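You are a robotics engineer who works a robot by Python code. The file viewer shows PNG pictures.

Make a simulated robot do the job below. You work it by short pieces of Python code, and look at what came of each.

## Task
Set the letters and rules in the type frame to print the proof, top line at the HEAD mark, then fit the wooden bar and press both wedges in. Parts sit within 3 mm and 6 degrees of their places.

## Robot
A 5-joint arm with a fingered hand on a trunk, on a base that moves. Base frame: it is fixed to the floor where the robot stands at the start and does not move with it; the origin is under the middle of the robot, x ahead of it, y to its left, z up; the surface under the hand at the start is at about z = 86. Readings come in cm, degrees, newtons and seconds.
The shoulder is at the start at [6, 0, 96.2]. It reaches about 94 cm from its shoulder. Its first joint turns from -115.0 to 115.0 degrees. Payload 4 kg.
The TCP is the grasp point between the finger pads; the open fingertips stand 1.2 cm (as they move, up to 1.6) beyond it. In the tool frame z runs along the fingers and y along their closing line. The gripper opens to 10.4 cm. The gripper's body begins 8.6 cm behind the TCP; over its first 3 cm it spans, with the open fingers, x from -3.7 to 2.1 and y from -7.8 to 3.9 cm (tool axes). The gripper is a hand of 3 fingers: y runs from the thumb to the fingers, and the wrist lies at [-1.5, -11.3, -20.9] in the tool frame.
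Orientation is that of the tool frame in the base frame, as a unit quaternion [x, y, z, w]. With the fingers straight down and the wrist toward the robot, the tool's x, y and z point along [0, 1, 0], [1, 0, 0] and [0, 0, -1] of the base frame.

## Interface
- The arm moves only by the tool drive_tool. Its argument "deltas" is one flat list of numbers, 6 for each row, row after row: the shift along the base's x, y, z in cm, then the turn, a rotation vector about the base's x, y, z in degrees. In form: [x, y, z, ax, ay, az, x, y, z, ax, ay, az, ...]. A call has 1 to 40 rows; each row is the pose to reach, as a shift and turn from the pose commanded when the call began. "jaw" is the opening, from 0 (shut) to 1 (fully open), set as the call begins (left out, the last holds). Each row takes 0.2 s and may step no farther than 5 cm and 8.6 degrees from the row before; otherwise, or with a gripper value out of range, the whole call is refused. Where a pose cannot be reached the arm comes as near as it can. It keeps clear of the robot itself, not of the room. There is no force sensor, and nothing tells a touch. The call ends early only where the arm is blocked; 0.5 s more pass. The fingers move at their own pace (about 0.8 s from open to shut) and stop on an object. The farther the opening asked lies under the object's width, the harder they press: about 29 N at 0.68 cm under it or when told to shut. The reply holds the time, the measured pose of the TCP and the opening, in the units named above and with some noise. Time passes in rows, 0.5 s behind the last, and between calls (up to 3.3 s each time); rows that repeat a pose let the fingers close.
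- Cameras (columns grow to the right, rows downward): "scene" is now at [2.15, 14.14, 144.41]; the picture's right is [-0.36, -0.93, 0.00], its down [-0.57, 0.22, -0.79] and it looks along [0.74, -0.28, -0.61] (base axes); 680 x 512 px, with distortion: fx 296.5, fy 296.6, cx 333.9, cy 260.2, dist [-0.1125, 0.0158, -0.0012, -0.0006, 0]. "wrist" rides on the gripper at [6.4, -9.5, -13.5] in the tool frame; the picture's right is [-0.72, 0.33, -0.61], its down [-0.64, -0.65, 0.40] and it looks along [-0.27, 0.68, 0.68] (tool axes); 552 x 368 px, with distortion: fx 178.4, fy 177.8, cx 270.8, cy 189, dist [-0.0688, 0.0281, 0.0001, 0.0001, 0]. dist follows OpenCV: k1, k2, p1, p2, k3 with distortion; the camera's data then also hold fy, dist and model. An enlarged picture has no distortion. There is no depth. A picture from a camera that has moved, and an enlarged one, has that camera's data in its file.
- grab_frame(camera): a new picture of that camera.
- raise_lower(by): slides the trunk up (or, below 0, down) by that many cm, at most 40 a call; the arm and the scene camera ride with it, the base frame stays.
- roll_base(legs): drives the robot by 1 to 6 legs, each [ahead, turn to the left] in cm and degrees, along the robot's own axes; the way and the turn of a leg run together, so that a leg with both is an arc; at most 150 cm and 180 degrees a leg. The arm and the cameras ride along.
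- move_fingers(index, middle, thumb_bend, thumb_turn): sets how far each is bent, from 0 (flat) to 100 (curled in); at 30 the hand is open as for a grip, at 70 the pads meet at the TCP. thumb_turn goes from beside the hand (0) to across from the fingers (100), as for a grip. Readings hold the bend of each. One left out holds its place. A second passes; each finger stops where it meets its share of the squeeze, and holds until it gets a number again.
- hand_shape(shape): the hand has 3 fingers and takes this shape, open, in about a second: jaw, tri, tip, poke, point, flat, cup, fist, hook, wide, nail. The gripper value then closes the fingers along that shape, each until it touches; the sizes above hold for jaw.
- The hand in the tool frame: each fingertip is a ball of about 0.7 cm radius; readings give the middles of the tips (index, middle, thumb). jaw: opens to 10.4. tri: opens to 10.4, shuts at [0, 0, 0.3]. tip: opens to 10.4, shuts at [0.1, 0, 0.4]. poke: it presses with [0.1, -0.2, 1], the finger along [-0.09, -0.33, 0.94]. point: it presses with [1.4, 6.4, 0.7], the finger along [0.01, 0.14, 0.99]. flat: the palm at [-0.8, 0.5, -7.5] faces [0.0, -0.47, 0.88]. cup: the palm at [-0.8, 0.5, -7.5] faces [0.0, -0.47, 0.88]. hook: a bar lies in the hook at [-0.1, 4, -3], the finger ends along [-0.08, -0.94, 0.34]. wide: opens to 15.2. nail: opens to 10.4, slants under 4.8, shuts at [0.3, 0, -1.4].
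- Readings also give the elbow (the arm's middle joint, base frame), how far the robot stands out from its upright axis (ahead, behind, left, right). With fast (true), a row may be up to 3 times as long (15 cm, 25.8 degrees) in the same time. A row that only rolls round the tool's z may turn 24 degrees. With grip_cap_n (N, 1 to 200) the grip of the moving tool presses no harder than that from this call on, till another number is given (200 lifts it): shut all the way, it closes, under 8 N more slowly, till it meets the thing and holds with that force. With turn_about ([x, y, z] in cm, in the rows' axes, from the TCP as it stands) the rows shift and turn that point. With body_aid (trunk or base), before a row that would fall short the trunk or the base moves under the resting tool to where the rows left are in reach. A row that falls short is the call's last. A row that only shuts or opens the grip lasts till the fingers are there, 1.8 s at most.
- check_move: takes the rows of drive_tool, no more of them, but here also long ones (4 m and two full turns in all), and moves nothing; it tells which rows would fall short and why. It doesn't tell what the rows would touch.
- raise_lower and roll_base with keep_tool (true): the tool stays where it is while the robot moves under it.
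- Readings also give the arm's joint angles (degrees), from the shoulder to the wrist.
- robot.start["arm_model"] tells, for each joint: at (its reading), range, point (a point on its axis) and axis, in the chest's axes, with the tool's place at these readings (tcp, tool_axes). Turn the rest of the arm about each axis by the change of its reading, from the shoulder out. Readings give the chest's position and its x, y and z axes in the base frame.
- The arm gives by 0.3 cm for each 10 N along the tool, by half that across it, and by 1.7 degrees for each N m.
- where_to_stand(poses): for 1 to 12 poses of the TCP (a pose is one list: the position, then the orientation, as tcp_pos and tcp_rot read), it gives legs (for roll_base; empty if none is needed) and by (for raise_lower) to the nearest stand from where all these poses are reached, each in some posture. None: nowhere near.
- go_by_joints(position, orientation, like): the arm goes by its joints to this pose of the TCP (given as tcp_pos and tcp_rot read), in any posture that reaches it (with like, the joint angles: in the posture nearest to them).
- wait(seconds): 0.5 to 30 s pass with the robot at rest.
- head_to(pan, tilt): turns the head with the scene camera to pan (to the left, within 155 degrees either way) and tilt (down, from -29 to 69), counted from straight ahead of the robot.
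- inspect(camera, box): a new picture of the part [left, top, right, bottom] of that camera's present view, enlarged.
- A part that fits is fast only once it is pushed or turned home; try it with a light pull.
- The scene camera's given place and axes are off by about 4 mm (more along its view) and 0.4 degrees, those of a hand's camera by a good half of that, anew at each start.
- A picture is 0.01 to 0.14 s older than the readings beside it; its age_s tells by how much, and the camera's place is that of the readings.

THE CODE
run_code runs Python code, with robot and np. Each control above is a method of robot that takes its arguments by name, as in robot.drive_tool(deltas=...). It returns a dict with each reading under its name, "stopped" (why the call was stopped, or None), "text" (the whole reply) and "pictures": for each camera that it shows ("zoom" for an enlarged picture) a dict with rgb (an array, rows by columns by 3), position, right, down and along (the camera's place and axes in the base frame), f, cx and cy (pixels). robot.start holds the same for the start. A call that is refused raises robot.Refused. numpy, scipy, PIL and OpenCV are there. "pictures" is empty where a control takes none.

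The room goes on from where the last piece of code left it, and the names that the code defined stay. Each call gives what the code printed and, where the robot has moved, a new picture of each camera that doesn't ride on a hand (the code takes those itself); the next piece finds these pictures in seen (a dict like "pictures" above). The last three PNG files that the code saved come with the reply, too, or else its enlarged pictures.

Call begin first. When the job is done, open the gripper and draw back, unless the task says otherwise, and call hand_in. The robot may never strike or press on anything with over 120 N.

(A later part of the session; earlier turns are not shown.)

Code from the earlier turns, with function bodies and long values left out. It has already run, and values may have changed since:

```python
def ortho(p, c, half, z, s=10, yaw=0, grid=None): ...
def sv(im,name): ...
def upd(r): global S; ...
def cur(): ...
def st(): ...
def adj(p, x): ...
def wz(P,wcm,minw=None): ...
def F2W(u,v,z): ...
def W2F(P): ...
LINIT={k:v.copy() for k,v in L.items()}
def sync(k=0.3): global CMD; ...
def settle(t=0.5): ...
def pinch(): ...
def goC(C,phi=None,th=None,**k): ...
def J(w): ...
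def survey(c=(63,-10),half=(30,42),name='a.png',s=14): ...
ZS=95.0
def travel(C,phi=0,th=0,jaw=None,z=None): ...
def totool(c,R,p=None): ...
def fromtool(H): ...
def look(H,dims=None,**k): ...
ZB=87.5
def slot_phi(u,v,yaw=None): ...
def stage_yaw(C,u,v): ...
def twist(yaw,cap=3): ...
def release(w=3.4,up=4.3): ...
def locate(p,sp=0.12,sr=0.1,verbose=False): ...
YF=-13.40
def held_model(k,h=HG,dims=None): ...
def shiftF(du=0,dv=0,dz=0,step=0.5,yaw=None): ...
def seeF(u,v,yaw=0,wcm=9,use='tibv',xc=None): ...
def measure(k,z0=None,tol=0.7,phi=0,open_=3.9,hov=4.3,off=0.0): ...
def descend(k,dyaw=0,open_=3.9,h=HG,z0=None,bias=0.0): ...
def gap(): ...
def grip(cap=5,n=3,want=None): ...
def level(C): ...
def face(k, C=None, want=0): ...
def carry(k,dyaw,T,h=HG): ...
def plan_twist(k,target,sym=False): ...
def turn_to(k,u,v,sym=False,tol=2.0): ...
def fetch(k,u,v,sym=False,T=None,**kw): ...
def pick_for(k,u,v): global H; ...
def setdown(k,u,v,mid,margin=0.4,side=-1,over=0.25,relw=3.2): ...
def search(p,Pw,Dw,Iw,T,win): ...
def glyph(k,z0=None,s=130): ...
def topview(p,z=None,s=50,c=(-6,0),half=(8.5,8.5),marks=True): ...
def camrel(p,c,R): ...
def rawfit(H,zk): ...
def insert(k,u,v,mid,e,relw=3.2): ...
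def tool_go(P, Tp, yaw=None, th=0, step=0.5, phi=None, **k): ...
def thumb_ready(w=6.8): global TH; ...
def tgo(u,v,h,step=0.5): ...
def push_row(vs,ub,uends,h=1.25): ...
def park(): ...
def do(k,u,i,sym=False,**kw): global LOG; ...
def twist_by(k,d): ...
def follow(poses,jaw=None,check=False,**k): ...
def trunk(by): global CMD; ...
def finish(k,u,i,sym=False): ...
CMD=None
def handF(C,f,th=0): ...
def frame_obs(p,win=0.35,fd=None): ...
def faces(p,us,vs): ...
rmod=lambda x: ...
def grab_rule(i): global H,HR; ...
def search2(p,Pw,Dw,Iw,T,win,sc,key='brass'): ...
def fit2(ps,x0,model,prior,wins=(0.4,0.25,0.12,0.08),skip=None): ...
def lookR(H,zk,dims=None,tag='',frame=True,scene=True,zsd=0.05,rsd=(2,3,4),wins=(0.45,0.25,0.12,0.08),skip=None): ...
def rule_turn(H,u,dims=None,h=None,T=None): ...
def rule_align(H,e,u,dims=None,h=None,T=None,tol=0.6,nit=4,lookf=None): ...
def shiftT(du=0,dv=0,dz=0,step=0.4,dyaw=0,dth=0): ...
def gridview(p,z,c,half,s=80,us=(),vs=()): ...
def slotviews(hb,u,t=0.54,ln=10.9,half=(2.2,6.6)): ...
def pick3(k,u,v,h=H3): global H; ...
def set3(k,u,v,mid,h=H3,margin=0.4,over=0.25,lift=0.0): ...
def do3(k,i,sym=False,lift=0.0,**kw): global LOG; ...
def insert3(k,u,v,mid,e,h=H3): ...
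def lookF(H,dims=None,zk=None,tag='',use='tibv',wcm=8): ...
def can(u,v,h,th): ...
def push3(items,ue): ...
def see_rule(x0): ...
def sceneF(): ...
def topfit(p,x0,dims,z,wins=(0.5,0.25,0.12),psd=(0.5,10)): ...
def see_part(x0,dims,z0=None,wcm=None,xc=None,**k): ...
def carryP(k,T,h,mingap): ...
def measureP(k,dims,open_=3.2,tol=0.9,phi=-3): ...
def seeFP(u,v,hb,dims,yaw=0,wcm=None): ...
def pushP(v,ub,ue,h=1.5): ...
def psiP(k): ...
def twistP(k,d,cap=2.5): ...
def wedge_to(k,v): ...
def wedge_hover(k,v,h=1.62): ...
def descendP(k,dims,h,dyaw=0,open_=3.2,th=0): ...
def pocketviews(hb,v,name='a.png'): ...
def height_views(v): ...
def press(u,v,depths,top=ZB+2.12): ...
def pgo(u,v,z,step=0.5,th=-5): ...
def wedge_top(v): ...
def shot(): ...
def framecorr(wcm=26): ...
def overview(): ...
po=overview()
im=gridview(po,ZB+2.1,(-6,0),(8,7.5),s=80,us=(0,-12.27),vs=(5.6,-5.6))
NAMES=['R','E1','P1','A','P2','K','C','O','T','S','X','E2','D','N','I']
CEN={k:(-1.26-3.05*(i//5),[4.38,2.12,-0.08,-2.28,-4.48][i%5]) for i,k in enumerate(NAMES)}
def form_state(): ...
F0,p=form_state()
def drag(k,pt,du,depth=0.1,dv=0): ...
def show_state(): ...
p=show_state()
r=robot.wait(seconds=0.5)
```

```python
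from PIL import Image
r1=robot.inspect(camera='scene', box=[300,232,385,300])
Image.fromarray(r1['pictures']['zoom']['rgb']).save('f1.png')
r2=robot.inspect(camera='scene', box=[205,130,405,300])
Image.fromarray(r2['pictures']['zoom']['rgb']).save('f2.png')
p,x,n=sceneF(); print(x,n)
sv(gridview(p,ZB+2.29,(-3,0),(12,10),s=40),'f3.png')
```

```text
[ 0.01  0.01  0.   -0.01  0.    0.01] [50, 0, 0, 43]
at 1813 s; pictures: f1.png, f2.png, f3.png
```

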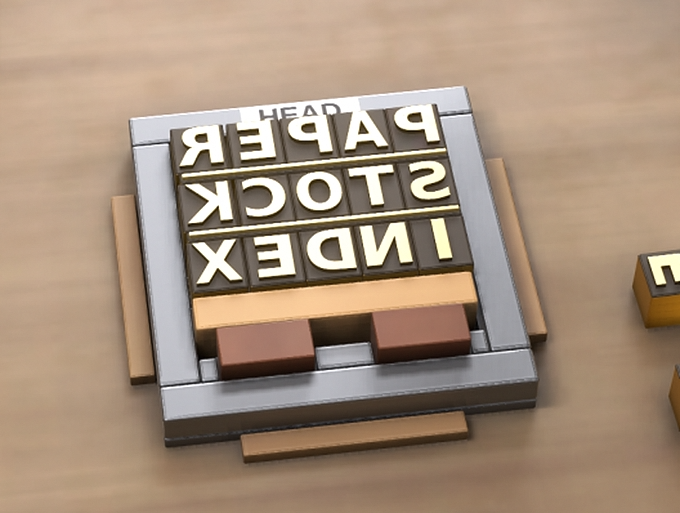

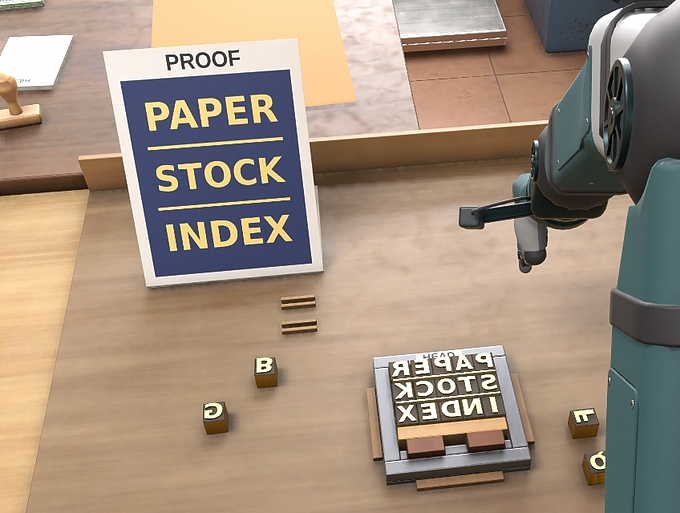

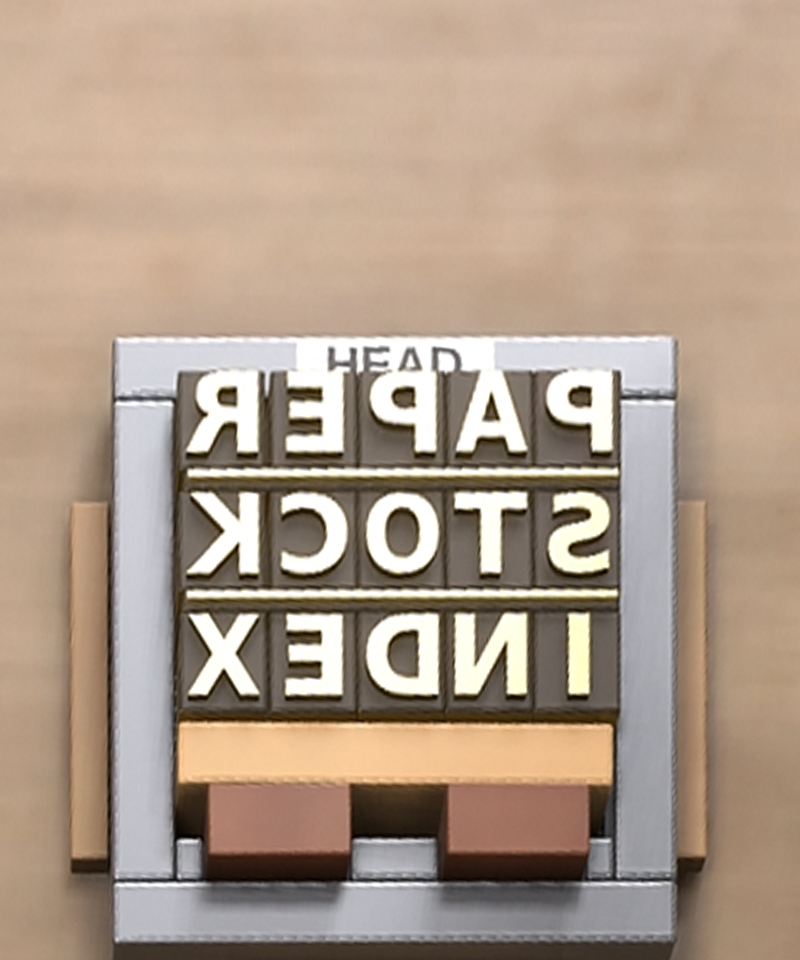

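```python
goC(pinch()+np.array([0,0,8]),0,0,step=2)
settle()
r=robot.hand_shape(shape='jaw'); print(r['stopped'], r['tcp_pos'], r['grip_width'])
r=robot.drive_tool(deltas=[0,0,0,0,0,0]*4, jaw=1); print(r['stopped'], r['tcp_pos'], r['grip_width'])
```

```text
None [61.81, -19.49, 104.3] 9.42
None [61.8, -19.5, 104.3] 9.98
at 1817 s; pictures: scene
```

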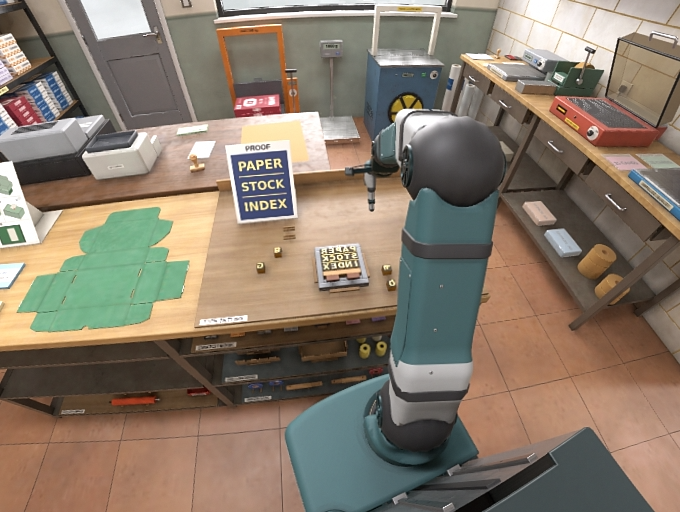

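```python
sync()
goC([30,-42,108],0,0,polar=True)
settle()
r=robot.wait(seconds=2); print(r['tcp_pos'], r['grip_width'], r['shape'])
T=survey(name='a.png')
p,x,n=sceneF(); print(x,n)
sv(gridview(p,ZB+2.29,(-6,0),(9,9),s=45),'f3.png')
print({k:v for k,v in LINIT.items() if k in 'BGFQ'})
```

```text
[29.92, -41.96, 108.09] 9.98 jaw
[ 0.01  0.01  0.   -0.01  0.    0.02] [50, 0, 0, 44]
{'B': array([ 64.15,   9.47, 165.61]), 'G': array([ 59.91,  15.78, -11.74]), 'F': array([  45.95,  -19.17, -102.05]), 'Q': array([ 40.52, -17.87, 167.87])}
at 1824 s; pictures: scene, a.png, f3.png
```

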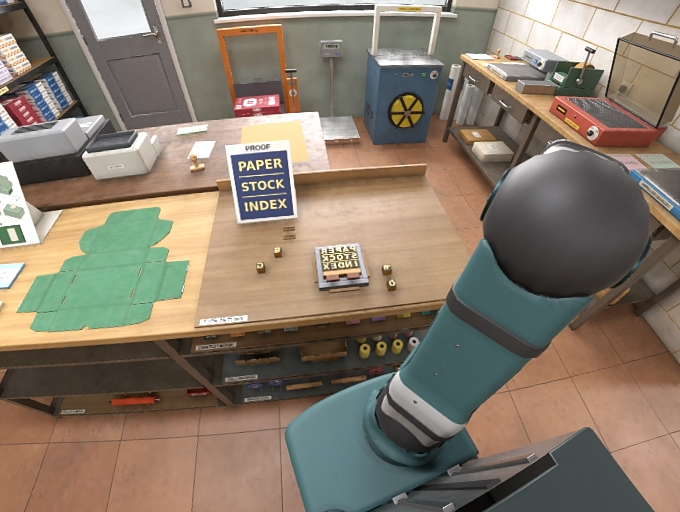

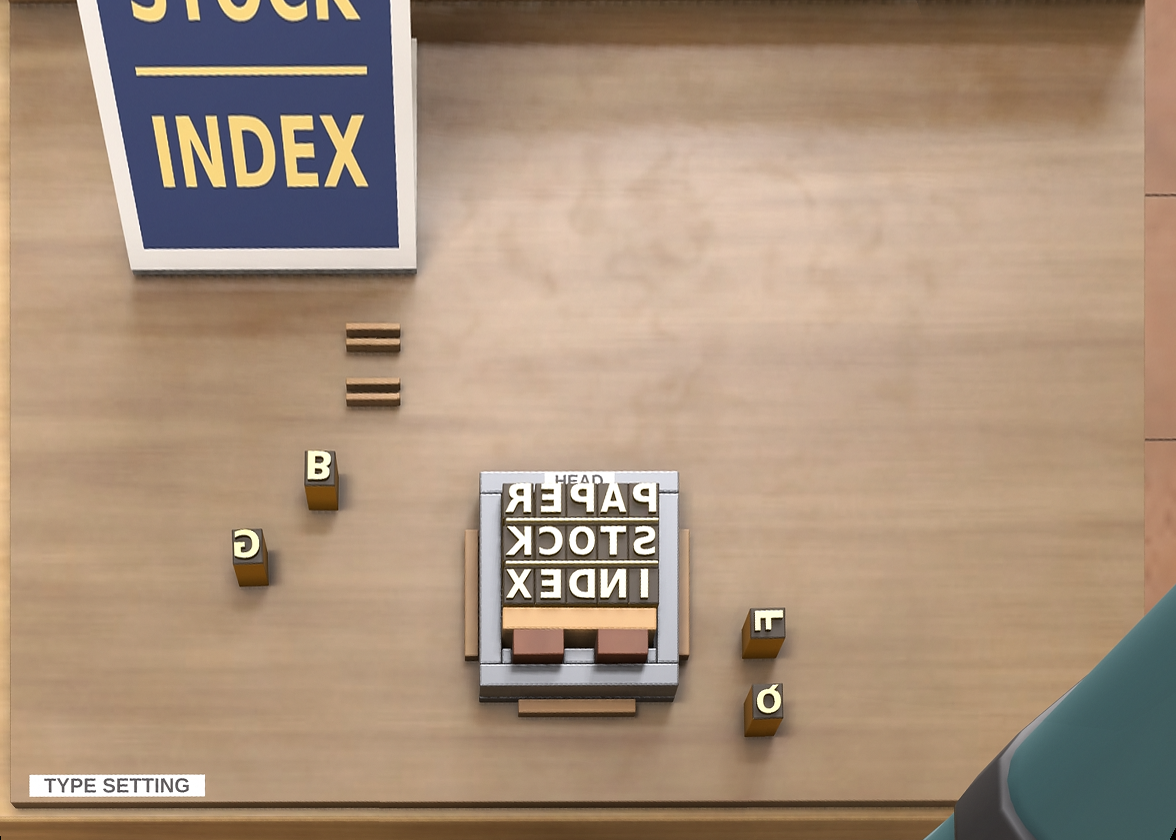

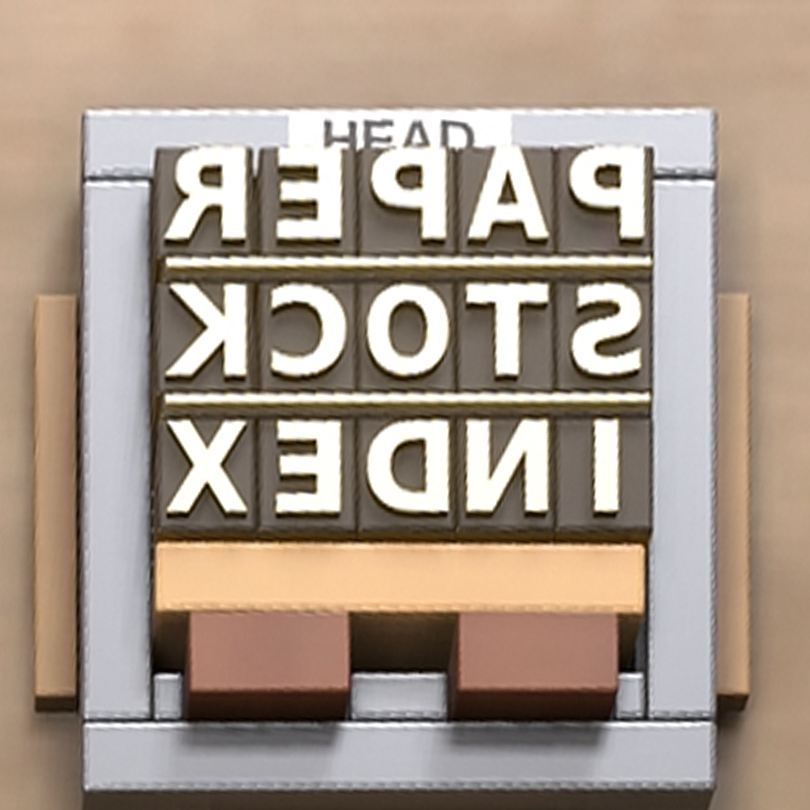

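Request:
hand_in()

```text
Handed in.
```

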